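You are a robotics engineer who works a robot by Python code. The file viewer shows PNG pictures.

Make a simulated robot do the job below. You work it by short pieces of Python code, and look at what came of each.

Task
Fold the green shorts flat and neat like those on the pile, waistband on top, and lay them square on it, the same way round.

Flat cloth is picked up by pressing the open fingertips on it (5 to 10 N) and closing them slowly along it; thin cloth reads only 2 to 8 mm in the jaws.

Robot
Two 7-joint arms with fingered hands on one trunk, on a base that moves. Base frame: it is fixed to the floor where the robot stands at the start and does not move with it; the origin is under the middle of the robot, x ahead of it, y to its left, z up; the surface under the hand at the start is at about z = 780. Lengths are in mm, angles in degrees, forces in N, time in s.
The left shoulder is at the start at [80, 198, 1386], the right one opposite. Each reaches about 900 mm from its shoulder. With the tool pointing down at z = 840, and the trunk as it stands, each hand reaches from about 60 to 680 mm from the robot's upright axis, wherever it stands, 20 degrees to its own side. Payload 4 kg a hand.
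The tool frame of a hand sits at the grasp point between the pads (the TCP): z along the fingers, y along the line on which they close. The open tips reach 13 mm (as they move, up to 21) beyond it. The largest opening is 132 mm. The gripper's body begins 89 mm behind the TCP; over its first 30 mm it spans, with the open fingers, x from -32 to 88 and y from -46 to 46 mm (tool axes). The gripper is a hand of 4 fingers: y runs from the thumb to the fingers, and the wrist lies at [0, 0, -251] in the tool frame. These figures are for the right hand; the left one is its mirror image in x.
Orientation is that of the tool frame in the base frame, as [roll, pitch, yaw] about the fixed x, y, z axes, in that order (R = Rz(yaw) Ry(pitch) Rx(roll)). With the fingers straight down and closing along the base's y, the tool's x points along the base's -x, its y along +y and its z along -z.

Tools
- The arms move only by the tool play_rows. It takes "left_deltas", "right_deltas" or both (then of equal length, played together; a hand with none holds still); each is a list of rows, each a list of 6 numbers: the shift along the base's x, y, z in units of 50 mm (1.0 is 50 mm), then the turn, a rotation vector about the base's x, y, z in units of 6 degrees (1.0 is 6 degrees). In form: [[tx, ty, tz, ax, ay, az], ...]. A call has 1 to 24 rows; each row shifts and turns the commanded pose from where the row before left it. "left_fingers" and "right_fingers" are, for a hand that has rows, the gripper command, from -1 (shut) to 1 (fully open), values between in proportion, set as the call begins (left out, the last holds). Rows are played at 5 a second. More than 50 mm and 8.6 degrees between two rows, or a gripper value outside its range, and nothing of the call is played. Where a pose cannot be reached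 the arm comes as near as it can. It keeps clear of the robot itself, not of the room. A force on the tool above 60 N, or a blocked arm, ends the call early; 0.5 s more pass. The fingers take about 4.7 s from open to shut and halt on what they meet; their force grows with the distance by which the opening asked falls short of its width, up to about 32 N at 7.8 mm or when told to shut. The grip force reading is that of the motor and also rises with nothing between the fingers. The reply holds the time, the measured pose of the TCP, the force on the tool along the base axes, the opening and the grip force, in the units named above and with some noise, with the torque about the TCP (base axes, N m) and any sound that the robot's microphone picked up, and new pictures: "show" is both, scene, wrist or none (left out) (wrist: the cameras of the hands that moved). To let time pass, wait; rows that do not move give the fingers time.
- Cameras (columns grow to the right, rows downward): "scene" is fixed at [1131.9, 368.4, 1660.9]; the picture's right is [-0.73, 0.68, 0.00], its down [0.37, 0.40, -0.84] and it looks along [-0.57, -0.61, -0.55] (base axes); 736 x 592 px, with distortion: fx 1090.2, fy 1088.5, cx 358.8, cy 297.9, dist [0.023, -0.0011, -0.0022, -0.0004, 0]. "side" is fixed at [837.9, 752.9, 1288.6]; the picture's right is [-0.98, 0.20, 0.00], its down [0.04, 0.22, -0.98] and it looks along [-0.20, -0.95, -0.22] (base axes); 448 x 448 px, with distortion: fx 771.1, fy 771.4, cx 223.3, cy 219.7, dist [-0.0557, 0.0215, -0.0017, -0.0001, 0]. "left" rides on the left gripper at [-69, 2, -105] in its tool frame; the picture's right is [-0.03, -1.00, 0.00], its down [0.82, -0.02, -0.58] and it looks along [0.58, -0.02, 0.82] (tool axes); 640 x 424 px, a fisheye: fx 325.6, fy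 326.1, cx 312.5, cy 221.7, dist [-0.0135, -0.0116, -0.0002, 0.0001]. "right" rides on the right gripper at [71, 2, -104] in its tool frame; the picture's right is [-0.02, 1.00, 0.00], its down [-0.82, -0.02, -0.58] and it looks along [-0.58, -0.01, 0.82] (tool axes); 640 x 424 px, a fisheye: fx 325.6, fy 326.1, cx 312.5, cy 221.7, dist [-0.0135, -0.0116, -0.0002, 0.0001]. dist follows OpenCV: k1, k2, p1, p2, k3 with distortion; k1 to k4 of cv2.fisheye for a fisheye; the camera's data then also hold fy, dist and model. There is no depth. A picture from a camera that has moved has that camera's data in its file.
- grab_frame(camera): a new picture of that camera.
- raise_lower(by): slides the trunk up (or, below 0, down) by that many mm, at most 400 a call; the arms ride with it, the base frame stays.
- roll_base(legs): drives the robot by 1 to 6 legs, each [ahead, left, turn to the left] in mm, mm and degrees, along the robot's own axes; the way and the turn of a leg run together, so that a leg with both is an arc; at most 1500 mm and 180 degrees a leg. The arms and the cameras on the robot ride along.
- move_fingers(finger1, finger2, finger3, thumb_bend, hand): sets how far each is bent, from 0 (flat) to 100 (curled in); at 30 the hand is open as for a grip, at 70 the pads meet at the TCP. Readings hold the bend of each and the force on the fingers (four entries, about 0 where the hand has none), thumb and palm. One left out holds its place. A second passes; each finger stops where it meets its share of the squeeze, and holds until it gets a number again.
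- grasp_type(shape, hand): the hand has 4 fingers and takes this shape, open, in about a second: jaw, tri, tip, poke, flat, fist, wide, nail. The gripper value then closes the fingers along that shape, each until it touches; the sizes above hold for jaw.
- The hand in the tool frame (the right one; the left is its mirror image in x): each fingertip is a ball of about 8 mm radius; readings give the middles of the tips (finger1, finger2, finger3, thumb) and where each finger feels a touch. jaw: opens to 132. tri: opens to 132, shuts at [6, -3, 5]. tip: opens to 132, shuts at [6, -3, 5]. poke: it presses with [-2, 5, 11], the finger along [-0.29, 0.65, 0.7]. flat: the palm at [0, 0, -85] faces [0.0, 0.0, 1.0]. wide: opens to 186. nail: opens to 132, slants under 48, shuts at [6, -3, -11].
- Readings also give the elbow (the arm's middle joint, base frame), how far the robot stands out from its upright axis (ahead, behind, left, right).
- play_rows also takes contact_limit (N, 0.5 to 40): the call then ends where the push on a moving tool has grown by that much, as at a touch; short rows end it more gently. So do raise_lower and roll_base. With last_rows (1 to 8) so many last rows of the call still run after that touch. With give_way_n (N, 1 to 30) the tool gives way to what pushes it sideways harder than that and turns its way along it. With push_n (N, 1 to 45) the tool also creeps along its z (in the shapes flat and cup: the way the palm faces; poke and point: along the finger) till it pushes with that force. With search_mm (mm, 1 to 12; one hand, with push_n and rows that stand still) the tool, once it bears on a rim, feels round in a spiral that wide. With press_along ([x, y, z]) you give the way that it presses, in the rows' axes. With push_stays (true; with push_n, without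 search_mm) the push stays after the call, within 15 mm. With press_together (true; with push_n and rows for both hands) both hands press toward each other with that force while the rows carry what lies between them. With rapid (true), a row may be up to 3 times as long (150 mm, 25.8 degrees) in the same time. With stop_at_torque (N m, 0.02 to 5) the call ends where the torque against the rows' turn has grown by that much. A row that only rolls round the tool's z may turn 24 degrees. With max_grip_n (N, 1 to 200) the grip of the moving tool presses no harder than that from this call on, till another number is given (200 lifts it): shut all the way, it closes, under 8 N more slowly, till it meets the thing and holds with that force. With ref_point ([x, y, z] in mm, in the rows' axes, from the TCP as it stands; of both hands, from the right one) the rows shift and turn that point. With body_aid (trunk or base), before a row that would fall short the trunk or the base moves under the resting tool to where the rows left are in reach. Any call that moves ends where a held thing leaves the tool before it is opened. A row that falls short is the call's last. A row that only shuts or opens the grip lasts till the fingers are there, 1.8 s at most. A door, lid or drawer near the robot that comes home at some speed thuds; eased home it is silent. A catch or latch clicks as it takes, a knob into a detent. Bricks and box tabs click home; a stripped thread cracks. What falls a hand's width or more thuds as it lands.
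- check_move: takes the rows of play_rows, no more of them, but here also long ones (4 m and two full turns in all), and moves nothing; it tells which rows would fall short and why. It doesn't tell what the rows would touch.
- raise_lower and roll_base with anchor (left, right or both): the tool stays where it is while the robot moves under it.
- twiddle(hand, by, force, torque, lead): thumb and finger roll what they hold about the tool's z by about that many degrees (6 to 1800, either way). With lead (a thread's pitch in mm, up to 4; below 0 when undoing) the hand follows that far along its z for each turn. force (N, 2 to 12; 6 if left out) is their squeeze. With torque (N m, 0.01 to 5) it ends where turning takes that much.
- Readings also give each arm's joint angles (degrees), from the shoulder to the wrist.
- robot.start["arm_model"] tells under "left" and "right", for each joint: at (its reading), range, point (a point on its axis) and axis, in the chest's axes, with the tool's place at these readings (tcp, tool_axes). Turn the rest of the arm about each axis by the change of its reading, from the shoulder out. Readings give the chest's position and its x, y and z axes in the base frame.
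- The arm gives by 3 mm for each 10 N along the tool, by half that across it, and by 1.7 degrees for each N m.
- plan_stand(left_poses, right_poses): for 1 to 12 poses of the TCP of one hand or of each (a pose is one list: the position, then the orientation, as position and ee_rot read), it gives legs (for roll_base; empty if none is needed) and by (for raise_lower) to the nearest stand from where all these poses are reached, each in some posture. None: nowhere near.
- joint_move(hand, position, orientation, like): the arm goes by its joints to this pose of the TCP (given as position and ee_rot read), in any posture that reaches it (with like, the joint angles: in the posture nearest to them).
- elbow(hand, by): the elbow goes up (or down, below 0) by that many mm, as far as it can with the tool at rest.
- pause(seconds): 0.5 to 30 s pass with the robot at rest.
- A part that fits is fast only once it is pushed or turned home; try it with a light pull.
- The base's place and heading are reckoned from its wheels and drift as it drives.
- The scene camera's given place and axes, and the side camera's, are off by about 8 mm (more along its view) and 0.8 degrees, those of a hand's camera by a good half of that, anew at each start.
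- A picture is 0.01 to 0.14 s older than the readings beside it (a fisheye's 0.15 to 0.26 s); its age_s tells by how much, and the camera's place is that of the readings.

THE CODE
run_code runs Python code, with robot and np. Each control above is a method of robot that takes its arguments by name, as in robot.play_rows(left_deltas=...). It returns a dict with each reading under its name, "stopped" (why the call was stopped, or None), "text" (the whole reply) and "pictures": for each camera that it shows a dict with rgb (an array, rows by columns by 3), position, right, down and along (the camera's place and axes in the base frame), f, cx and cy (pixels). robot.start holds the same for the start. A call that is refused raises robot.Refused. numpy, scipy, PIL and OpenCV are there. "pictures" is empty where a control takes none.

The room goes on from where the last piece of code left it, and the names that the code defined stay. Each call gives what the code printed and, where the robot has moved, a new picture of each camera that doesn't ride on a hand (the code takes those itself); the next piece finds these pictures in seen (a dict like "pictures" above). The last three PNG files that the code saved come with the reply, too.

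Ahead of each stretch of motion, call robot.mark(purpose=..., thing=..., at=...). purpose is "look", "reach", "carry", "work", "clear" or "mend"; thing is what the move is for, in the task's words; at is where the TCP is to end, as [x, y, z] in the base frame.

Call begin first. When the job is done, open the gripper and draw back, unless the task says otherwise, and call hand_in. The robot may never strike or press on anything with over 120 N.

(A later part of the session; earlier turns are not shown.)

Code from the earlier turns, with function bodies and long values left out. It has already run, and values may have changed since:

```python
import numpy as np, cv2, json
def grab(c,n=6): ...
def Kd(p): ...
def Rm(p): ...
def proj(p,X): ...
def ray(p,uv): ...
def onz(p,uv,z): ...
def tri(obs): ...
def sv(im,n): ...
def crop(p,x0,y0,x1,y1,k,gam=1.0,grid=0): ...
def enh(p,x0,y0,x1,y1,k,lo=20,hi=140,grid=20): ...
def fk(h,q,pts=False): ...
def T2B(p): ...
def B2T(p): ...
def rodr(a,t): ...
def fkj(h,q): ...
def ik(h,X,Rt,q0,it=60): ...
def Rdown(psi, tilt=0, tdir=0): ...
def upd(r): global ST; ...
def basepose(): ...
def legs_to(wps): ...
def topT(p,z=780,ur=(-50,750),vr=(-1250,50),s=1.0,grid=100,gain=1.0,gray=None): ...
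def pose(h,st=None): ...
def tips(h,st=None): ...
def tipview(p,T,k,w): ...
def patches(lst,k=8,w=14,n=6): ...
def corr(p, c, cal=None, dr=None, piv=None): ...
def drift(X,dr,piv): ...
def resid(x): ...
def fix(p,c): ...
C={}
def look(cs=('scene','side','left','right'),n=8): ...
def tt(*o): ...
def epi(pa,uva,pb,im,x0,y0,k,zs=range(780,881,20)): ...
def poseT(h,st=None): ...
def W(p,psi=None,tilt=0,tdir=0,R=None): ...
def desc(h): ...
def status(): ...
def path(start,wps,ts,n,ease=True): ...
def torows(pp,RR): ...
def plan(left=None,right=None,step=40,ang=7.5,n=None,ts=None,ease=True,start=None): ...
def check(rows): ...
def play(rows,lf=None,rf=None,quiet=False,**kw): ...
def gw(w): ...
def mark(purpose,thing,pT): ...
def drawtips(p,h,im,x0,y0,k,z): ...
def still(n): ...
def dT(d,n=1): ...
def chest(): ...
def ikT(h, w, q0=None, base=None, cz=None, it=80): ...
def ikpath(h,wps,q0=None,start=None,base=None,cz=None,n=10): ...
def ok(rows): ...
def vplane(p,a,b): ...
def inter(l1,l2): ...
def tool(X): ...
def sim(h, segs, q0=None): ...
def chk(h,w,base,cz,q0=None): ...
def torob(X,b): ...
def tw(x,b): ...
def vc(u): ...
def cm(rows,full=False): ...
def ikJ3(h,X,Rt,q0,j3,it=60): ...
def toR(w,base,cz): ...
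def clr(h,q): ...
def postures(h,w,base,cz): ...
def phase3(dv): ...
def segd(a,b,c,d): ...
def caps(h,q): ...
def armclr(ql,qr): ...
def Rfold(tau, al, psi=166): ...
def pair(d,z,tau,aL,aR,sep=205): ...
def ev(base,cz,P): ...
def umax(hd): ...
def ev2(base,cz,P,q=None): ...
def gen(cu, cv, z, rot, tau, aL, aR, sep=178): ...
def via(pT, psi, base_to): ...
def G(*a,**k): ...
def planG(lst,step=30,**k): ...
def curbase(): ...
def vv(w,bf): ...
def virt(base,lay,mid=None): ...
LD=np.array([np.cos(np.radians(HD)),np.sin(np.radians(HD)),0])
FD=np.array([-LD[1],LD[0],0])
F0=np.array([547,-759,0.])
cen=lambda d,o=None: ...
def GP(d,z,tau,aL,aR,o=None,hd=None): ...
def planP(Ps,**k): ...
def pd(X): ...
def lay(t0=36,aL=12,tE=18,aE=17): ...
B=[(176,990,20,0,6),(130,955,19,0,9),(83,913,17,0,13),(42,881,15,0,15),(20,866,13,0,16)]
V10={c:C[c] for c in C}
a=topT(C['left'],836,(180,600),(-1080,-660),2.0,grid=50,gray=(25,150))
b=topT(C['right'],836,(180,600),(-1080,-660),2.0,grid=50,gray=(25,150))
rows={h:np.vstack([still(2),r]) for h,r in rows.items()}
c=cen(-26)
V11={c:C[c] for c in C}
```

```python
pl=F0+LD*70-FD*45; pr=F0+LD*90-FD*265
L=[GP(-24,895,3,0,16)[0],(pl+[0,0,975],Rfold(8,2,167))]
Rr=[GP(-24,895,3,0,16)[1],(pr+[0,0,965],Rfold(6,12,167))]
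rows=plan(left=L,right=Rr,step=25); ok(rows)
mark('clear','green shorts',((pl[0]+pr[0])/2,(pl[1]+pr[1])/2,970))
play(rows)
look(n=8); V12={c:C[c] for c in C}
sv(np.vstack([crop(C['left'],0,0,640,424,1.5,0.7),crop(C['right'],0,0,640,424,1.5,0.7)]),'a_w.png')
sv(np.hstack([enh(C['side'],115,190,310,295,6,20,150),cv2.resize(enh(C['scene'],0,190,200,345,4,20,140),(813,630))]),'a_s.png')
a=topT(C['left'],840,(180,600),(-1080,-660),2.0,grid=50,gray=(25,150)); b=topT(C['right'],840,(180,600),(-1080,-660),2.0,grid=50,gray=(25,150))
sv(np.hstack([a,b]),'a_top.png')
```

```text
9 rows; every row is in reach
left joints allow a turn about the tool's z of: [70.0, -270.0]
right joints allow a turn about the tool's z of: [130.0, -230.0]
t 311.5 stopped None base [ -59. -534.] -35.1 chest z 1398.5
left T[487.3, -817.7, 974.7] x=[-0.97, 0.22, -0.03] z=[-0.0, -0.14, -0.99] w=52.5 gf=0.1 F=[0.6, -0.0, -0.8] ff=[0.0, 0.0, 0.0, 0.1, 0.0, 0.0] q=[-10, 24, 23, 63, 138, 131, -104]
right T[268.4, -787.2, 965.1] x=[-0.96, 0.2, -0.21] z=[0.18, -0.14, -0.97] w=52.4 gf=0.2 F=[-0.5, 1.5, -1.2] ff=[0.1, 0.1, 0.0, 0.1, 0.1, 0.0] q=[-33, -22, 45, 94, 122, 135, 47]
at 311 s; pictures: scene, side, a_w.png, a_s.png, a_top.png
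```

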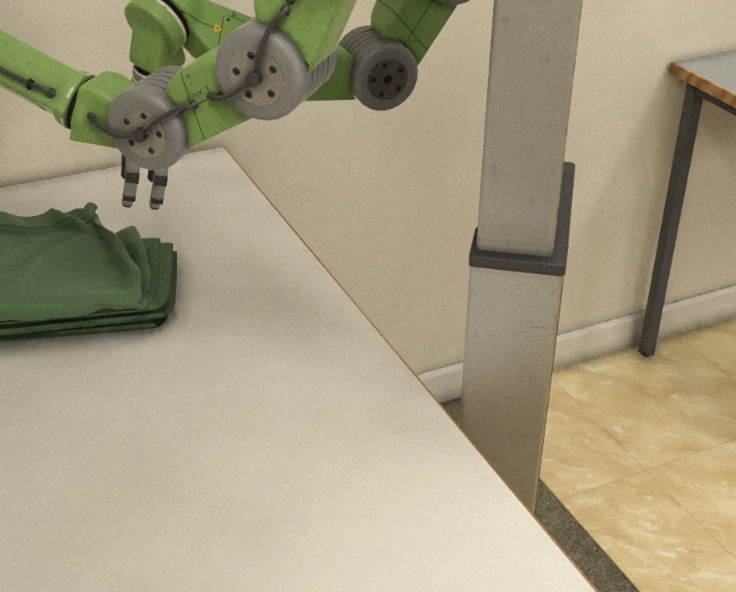

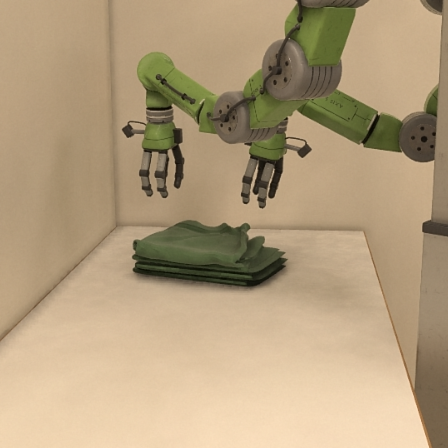

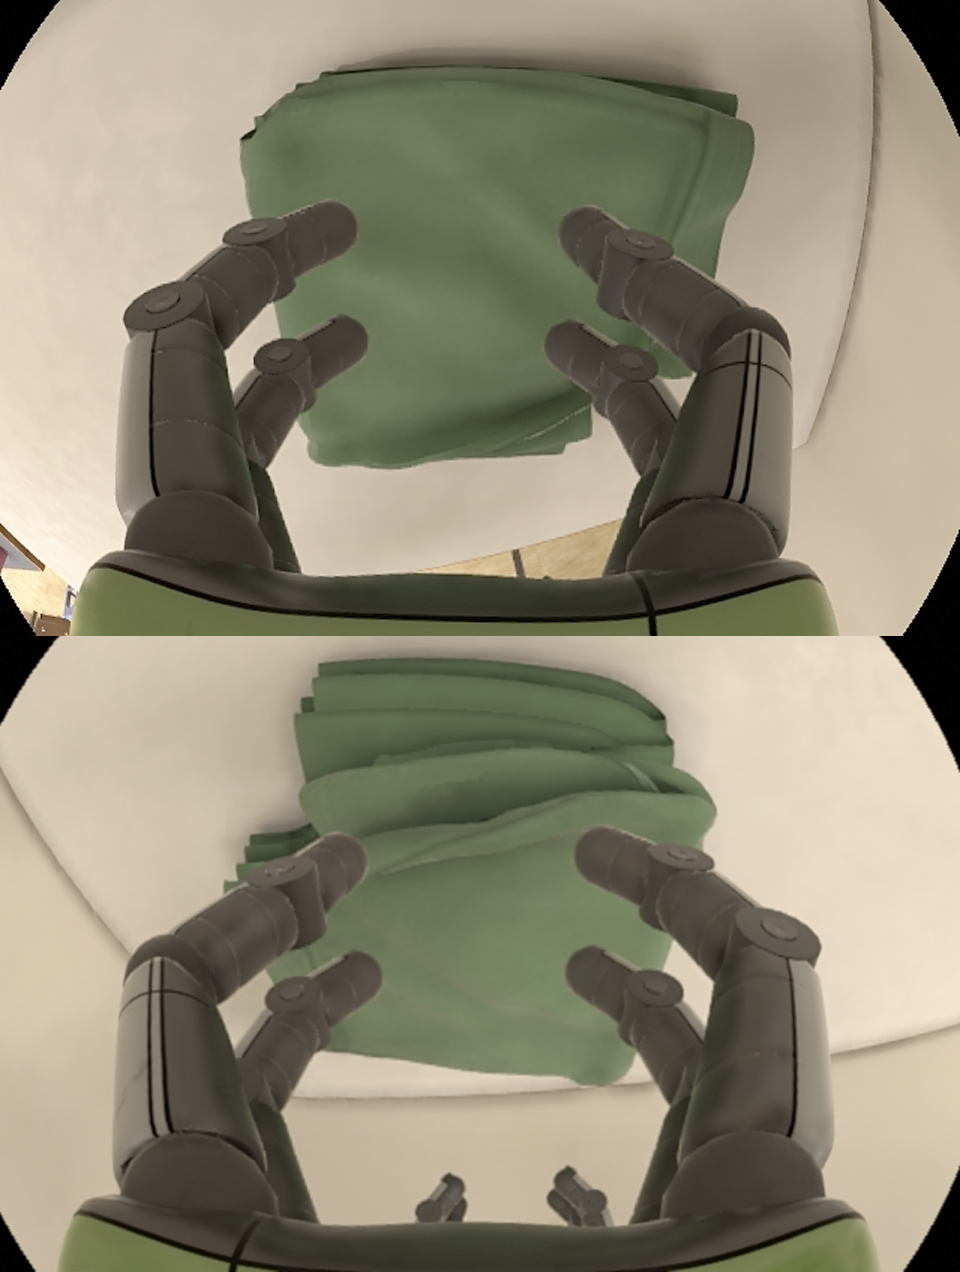

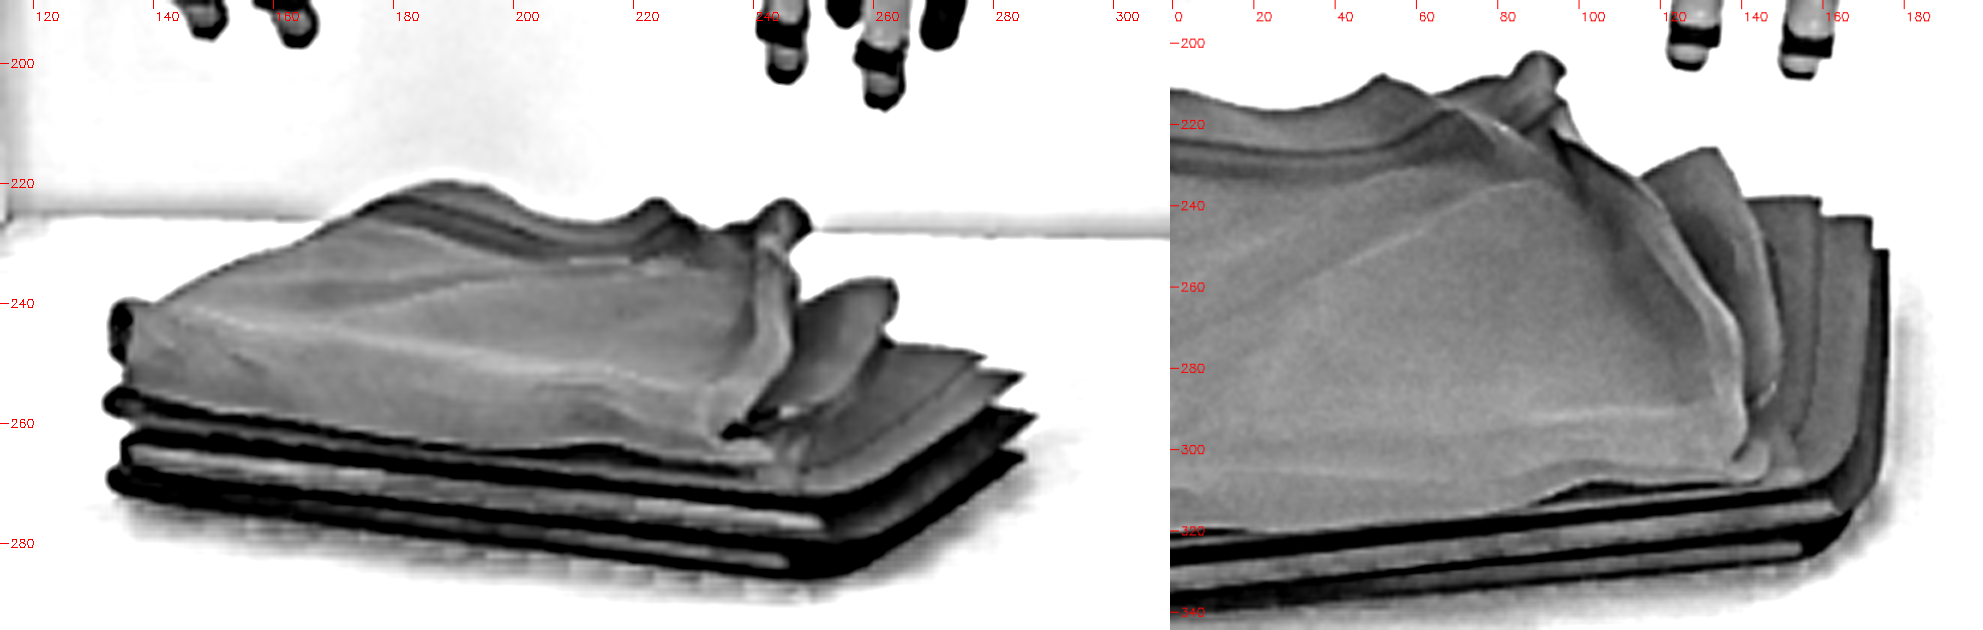

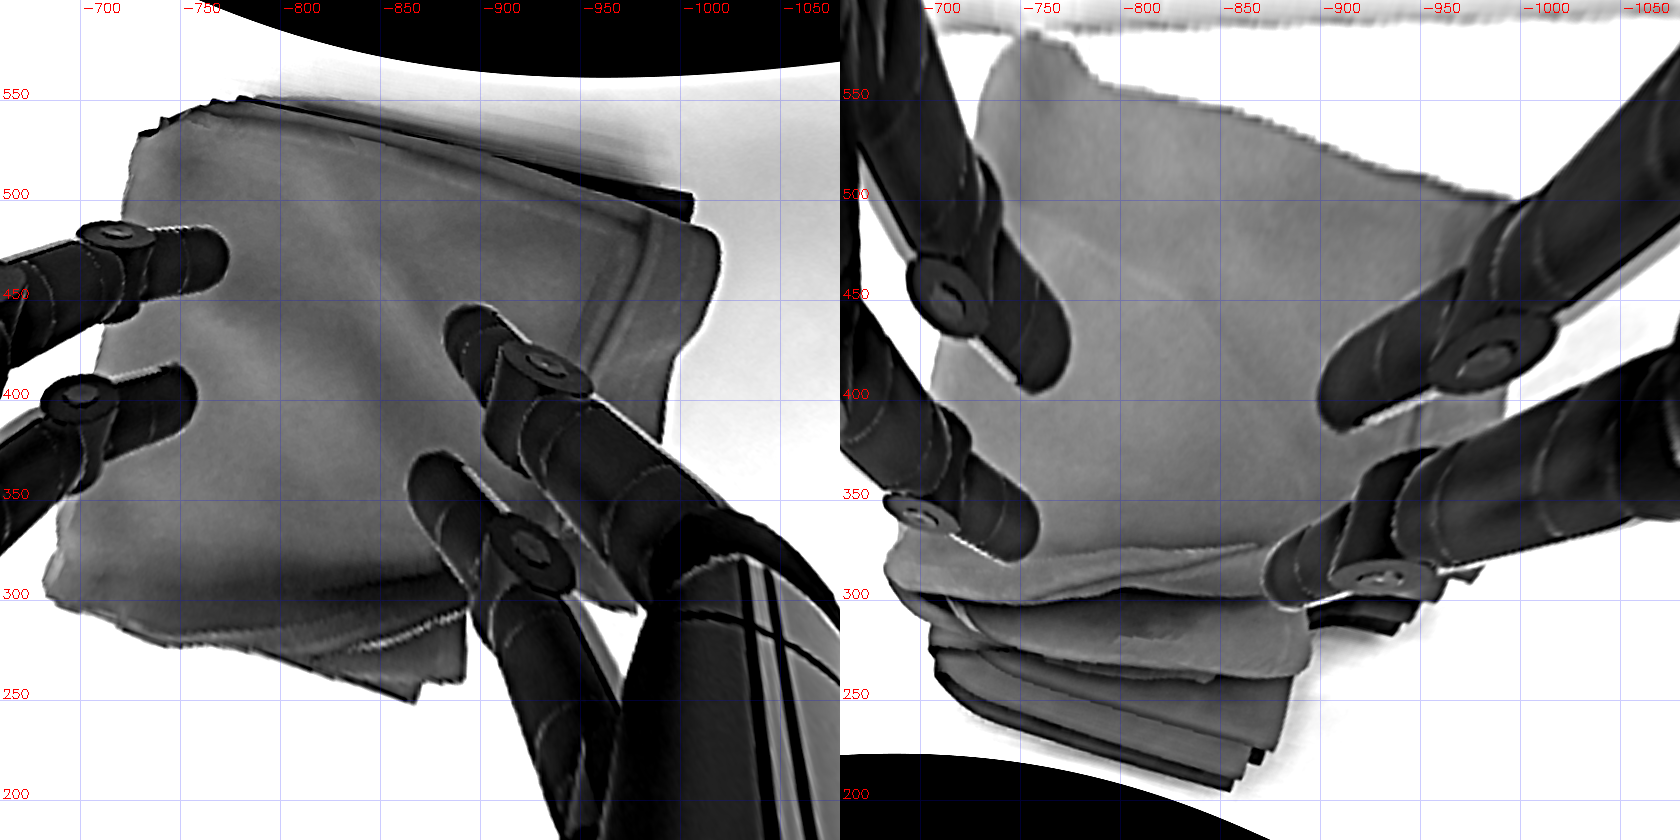

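```python
def rep(nm,*o):
    X,e=tt(*o); print(nm,X,e,'d,o=',pd(X)[:2])
rep('leg corner top',(C['side'],(262,236.5)),(C['scene'],(133,226.5)),(C['right'],(204,105)))
rep('waist near corner',(C['side'],(245,223)),(C['scene'],(90,202.5)))
rep('waist crease',(C['side'],(224,223)),(C['scene'],(52,208)))
rep('waist U',(C['side'],(189,220)),(C['left'],(501,98)))
rep('fold near end',(C['side'],(236,261)),(C['scene'],(138,301)),(C['right'],(476,110)))
rep('fold far end',(C['side'],(134,243)),(C['left'],(162,93)))
rep('margin mid',(C['side'],(246,246)),(C['scene'],(137,272)))
sv(enh(C['right'],130,0,500,310,3.5,25,150),'a_r.png')
sv(enh(C['left'],140,30,520,330,3.5,25,140),'a_l.png')
```

```text
leg corner top [266.0, -885.0, 848.0] [1.5, 2.5, 1.2] d,o= (186, 245)
waist near corner [313.0, -967.0, 860.0] [1.5, 1.5] d,o= (255, 181)
waist crease [367.0, -987.0, 853.0] [0.8, 0.8] d,o= (263, 124)
waist U [464.0, -1016.0, 848.0] [6.4, 6.4] d,o= (269, 23)
fold near end [309.0, -685.0, 845.0] [1.8, 3.8, 2.2] d,o= (-19, 249)
fold far end [535.0, -738.0, 862.0] [0.5, 0.5] d,o= (-18, 16)
margin mid [295.0, -744.0, 859.0] [3.1, 3.1] d,o= (42, 249)
at 311 s; pictures: a_r.png, a_l.png
```

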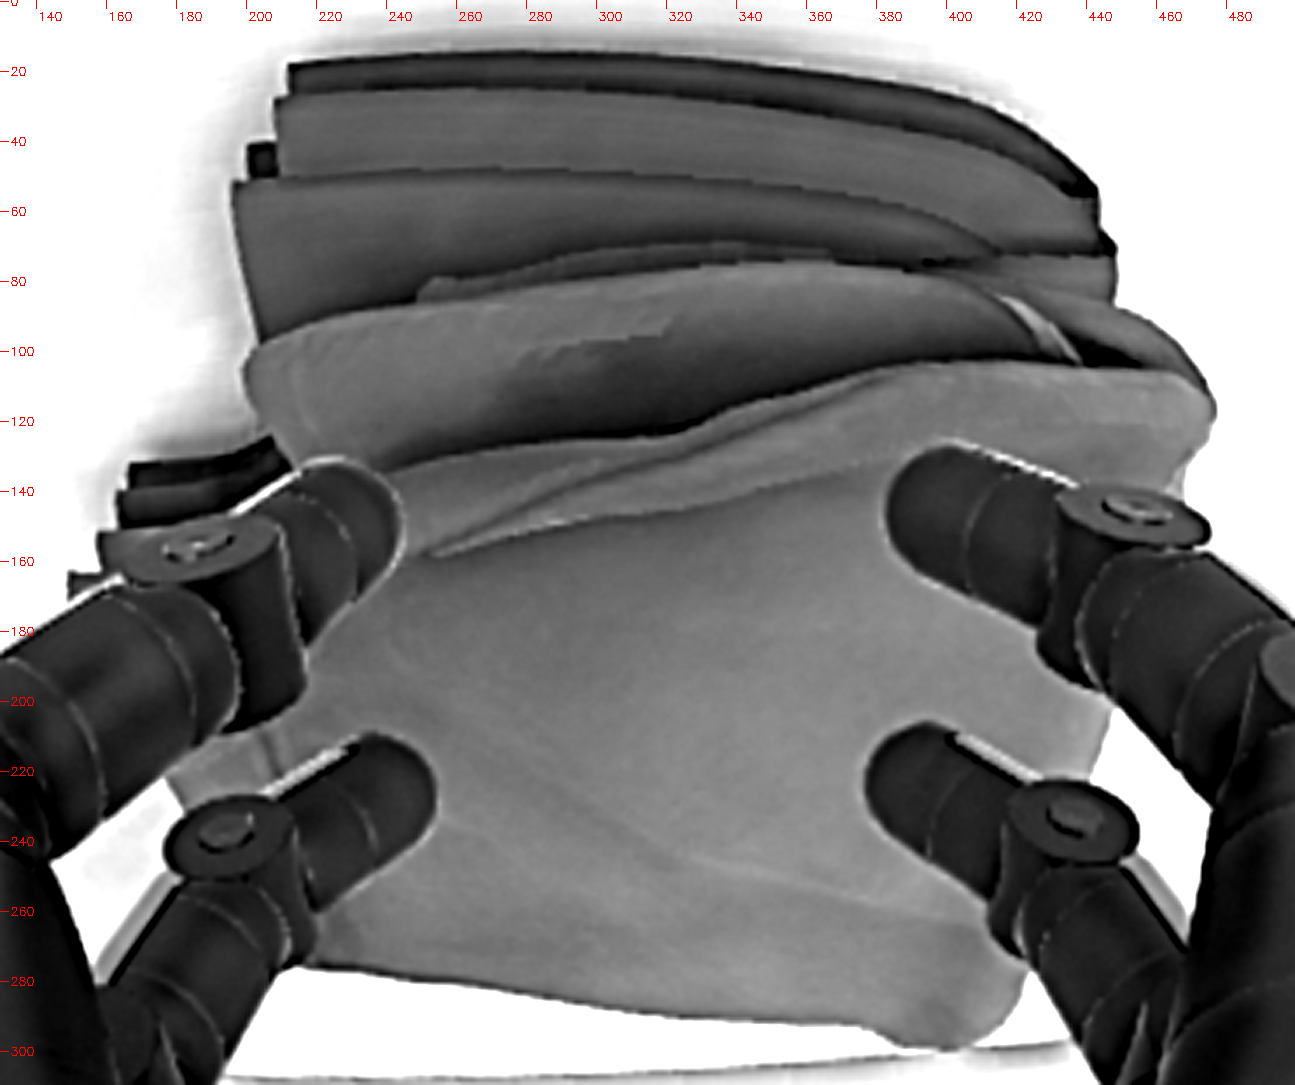

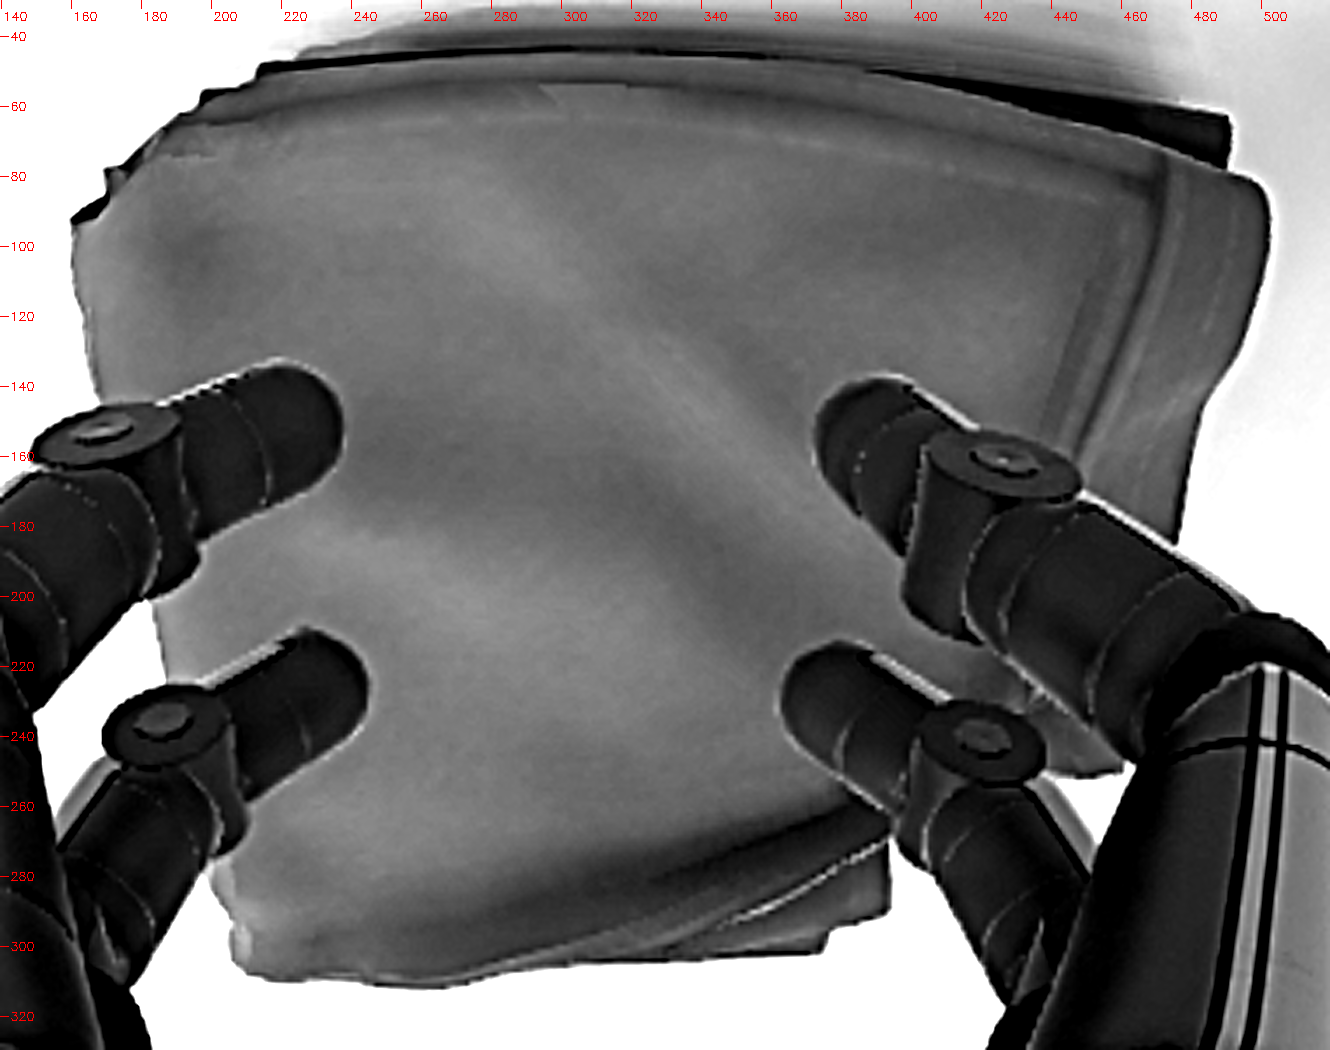

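```python
sv(np.vstack([enh(V10['right'],40,10,240,130,6,25,120),enh(V11['right'],0,20,200,170,6,25,120)]),'a_r.png')
sv(enh(C['right'],190,50,340,140,8,25,140),'a_r2.png')
rep('lower leg corner',(V10['right'],(97,72)),(C['right'],(249,83)))
rep('lower leg edge',(V10['right'],(200,37)),(C['right'],(315,71)))
rep('pile leg corner',(V10['right'],(59,37)),(C['right'],(196,52)))
sv(enh(C['scene'],90,210,190,325,9,25,130),'a_s.png')
```

```text
lower leg corner [265.0, -851.0, 828.0] [0.2, 0.2] d,o= (153, 254)
lower leg edge [281.0, -807.0, 785.0] [1.8, 1.8] d,o= (107, 248)
pile leg corner [229.0, -891.0, 814.0] [0.2, 0.2] d,o= (200, 280)
at 311 s; pictures: a_r.png, a_r2.png, a_s.png
```

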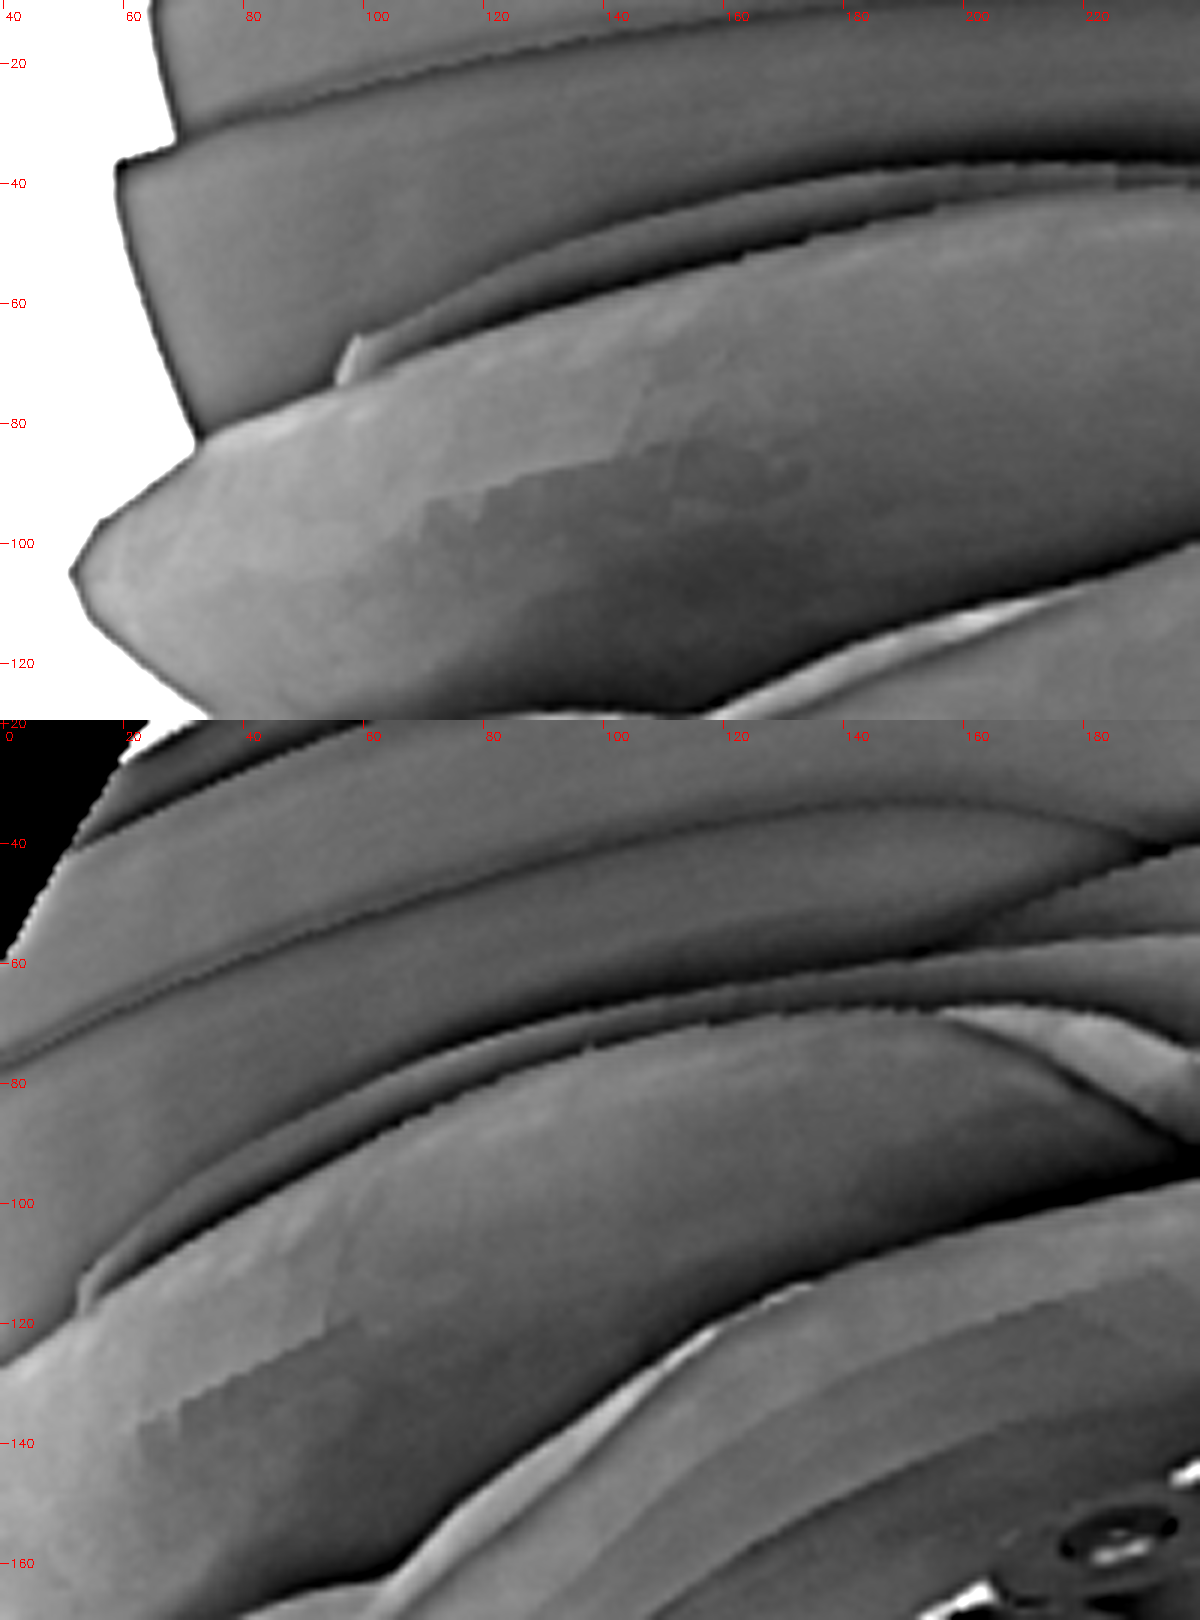

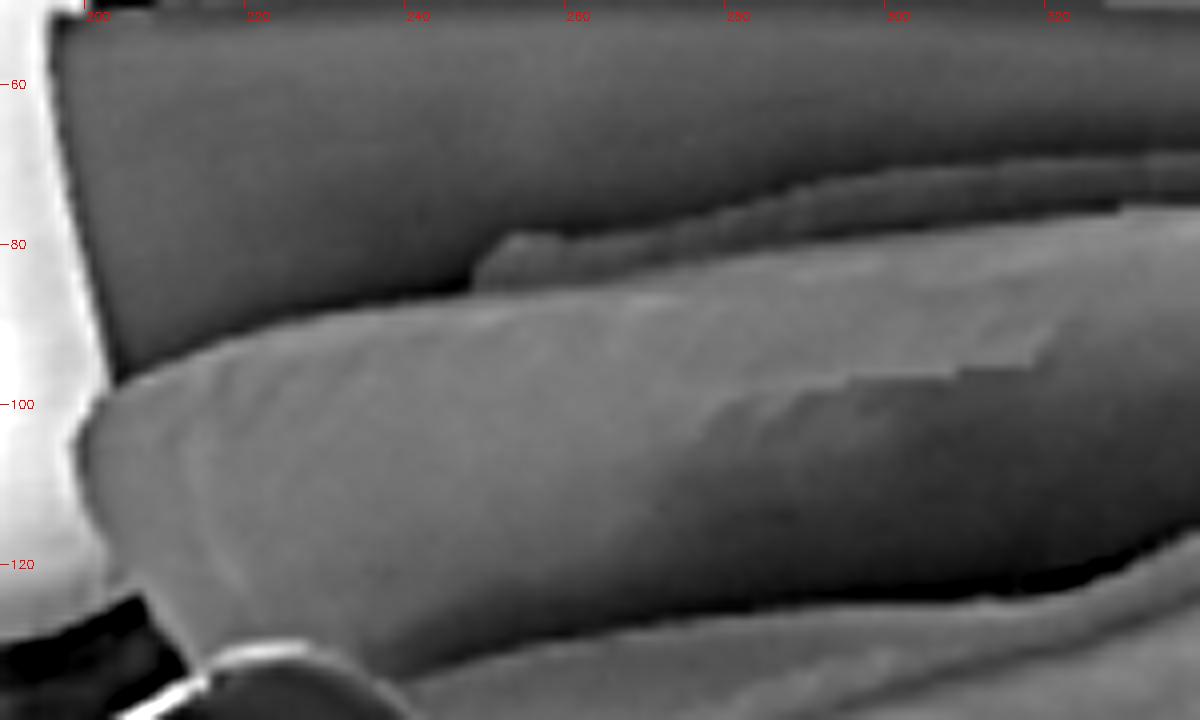

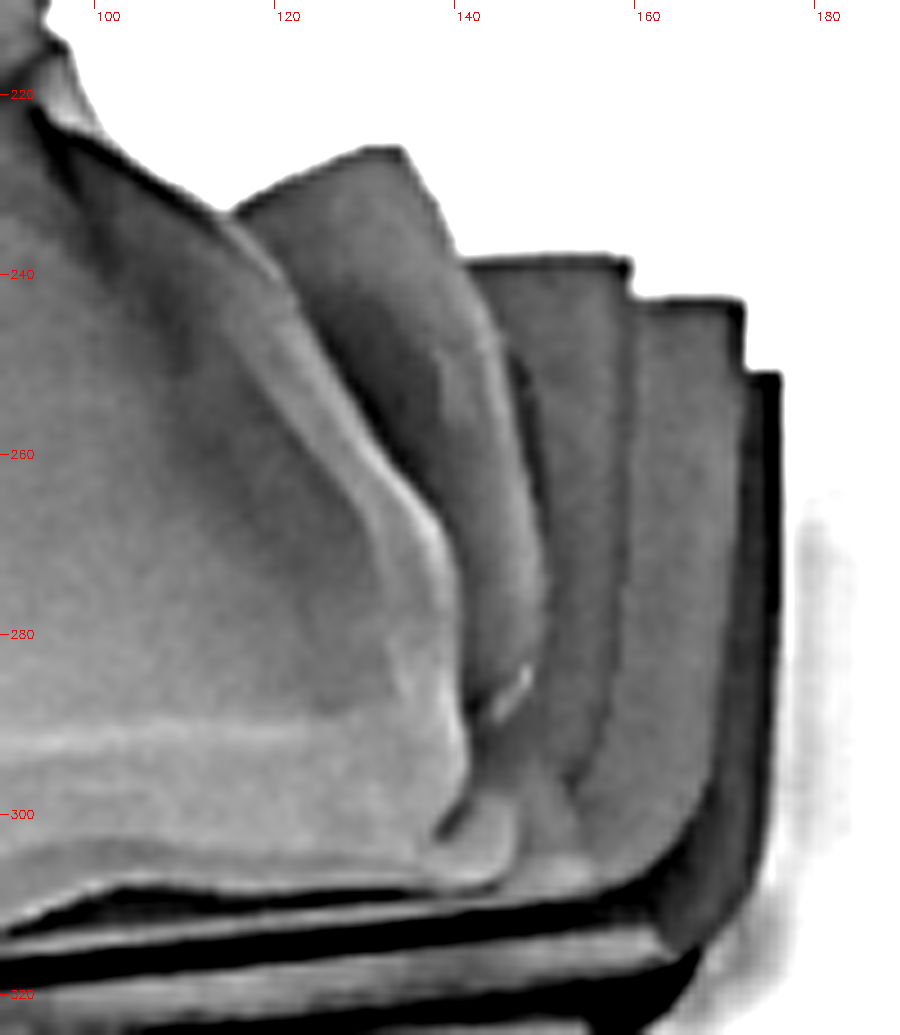

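```python
def PO(d,o,z): return F0+LD*d-FD*o+np.array([0,0,z])
Rr=[(PO(108,200,905),Rfold(2,10,167)),(PO(112,168,866),Rfold(0,6,167)),(PO(113,185,855),Rfold(0,4,167)),(PO(114,230,851),Rfold(0,3,167)),(PO(115,268,846),Rfold(0,2,167)),(PO(115,284,856),Rfold(0,2,167)),(PO(112,296,900),Rfold(0,4,167))]
rows=plan(right=Rr,step=12); ok(rows)
mark('work','green shorts',PO(115,284,856))
play(rows,rf=gw(84))
look(n=8); V13={c:C[c] for c in C}
sv(np.vstack([crop(C['left'],0,0,640,424,1.5,0.7),crop(C['right'],0,0,640,424,1.5,0.7)]),'a_w.png')
sv(np.hstack([enh(C['side'],115,190,310,295,6,20,150),cv2.resize(enh(C['scene'],0,190,200,345,4,20,140),(813,630))]),'a_s.png')
```

```text
30 rows; every row is in reach
right joints allow a turn about the tool's z of: [130.0, -230.0]
t 318.4 stopped None base [ -59. -534.] -35.1 chest z 1401.3
left T[487.1, -817.7, 975.2] x=[-0.97, 0.22, -0.03] z=[0.0, -0.14, -0.99] w=52.5 gf=0.0 F=[0.9, -0.6, -0.8] ff=[0.0, 0.0, 0.0, 0.1, 0.0, 0.0] q=[-10, 24, 22, 63, 138, 130, -104]
right T[232.7, -801.6, 899.9] x=[-0.97, 0.23, -0.07] z=[0.06, -0.02, -1.0] w=84.5 gf=0.1 F=[0.7, -0.7, -0.9] ff=[0.1, 0.0, 0.0, 0.0, 0.0, 0.1] q=[-25, -22, 38, 91, 132, 130, 46]
at 318 s; pictures: scene, side, a_w.png, a_s.png
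```

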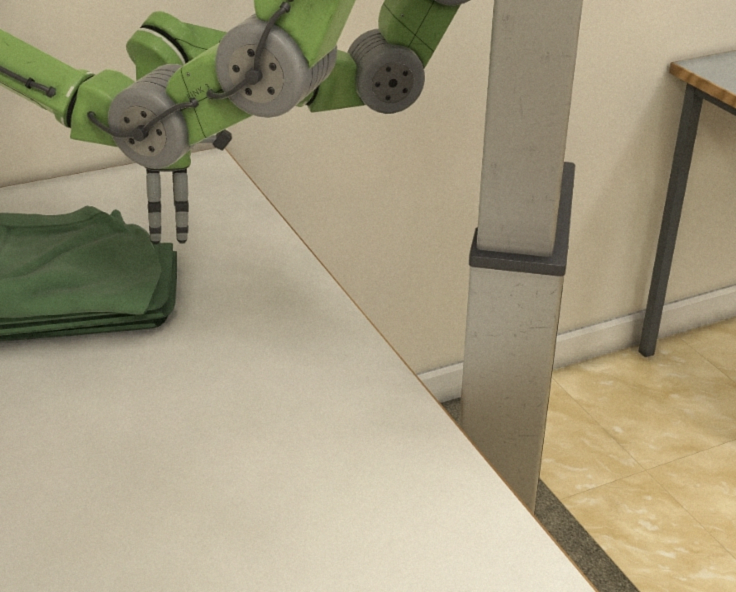

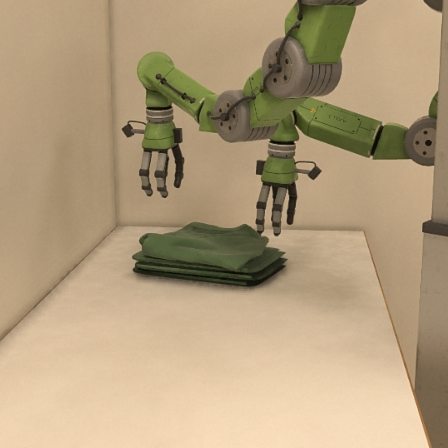

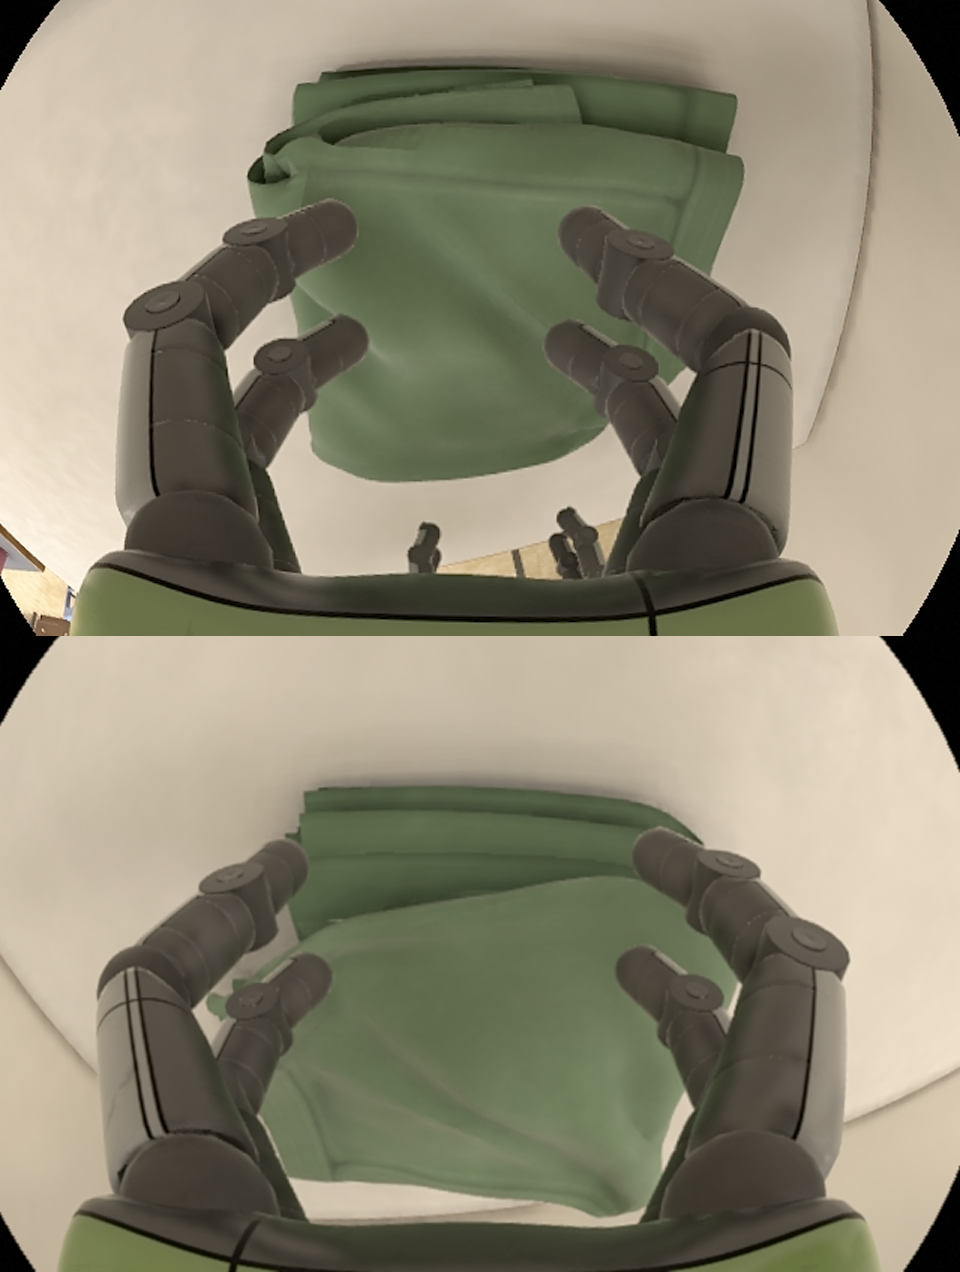

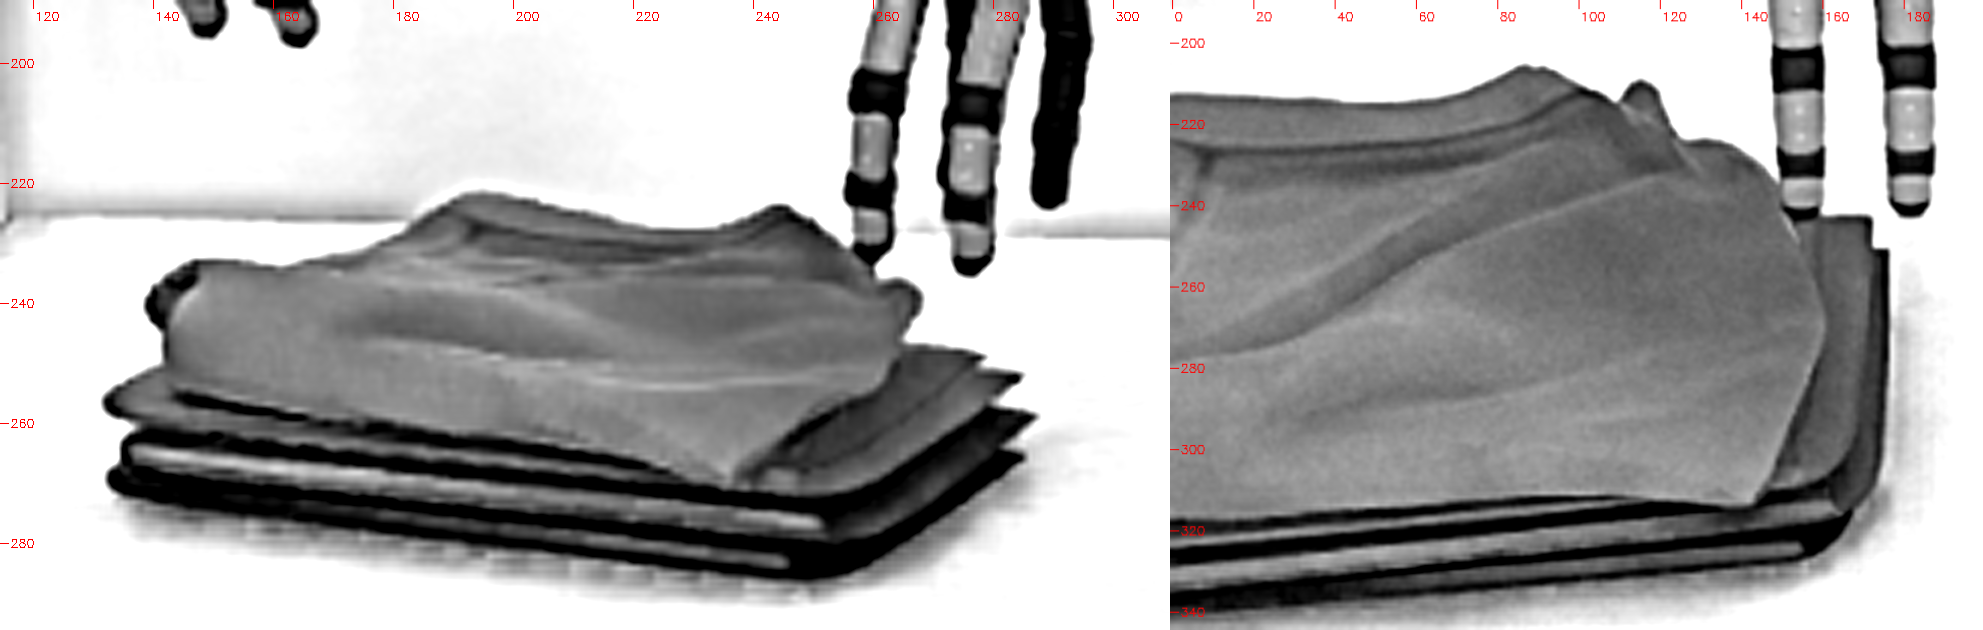

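```python
def topP(p,z,s=2.5,gray=(25,150),dr=(-60,310),orr=(-40,340)):
    ds=np.arange(dr[0],dr[1],1/s); os_=np.arange(orr[0],orr[1],1/s); D,Oo=np.meshgrid(ds,os_)
    P=F0+D.ravel()[:,None]*LD-Oo.ravel()[:,None]*FD+[0,0,z]; uv=proj(p,T2B(P)).astype(np.float32)
    im=cv2.remap(p['rgbf'].astype(np.float32),uv[:,0].reshape(D.shape),uv[:,1].reshape(D.shape),cv2.INTER_CUBIC)
    g=im[...,1]*.6+im[...,0]*.25+im[...,2]*.15; g=g+1.0*(g-cv2.GaussianBlur(g,(0,0),3*s)); g=np.clip((g-gray[0])/(gray[1]-gray[0])*255,0,255).astype(np.uint8); im=np.dstack([g]*3).copy(); ov=im.copy()
    for x in range(-50,dr[1],50):
        c=int((x-dr[0])*s); cv2.line(ov,(c,0),(c,im.shape[0]),(0,0,255),1)
        for I in (im,ov): cv2.putText(I,str(x),(c+2,12),0,0.45,(255,0,0),1)
    for y in range(0,orr[1],50):
        r=int((y-orr[0])*s); cv2.line(ov,(0,r),(im.shape[1],r),(0,0,255),1)
        for I in (im,ov): cv2.putText(I,str(y),(2,r-2),0,0.45,(255,0,0),1)
    return cv2.addWeighted(im,0.8,ov,0.2,0)
sv(np.hstack([topP(V12['left'],842),topP(C['left'],842)]),'a_top.png')
sv(np.hstack([topP(V12['right'],845),topP(C['right'],845)]),'a_top2.png')
sv(enh(C['left'],140,30,520,330,3.5,25,140),'a_l.png')
rep('fold far end top',(C['side'],(146,233.5)),(C['left'],(180,103)))
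rep('waist hump',(C['side'],(244,224)),(C['scene'],(87,206)))
rep('fold near end',(C['side'],(237,269)),(C['scene'],(143,313)))
rep('near edge',(C['side'],(263,251)),(C['scene'],(160,270)))
rep('seam/waistline',(C['side'],(193,228)),(C['scene'],(9,227)),(C['left'],(455,134)))
```

```text
fold far end top [519.0, -755.0, 879.0] [6.5, 6.5] d,o= (2, 28)
waist hump [317.0, -968.0, 856.0] [0.9, 0.9] d,o= (255, 177)
fold near end [306.0, -687.0, 826.0] [0.8, 0.8] d,o= (-16, 251)
near edge [259.0, -759.0, 845.0] [3.0, 3.0] d,o= (65, 281)
seam/waistline [440.0, -961.0, 846.0] [1.9, 3.6, 1.9] d,o= (221, 59)
at 318 s; pictures: a_top.png, a_top2.png, a_l.png
```

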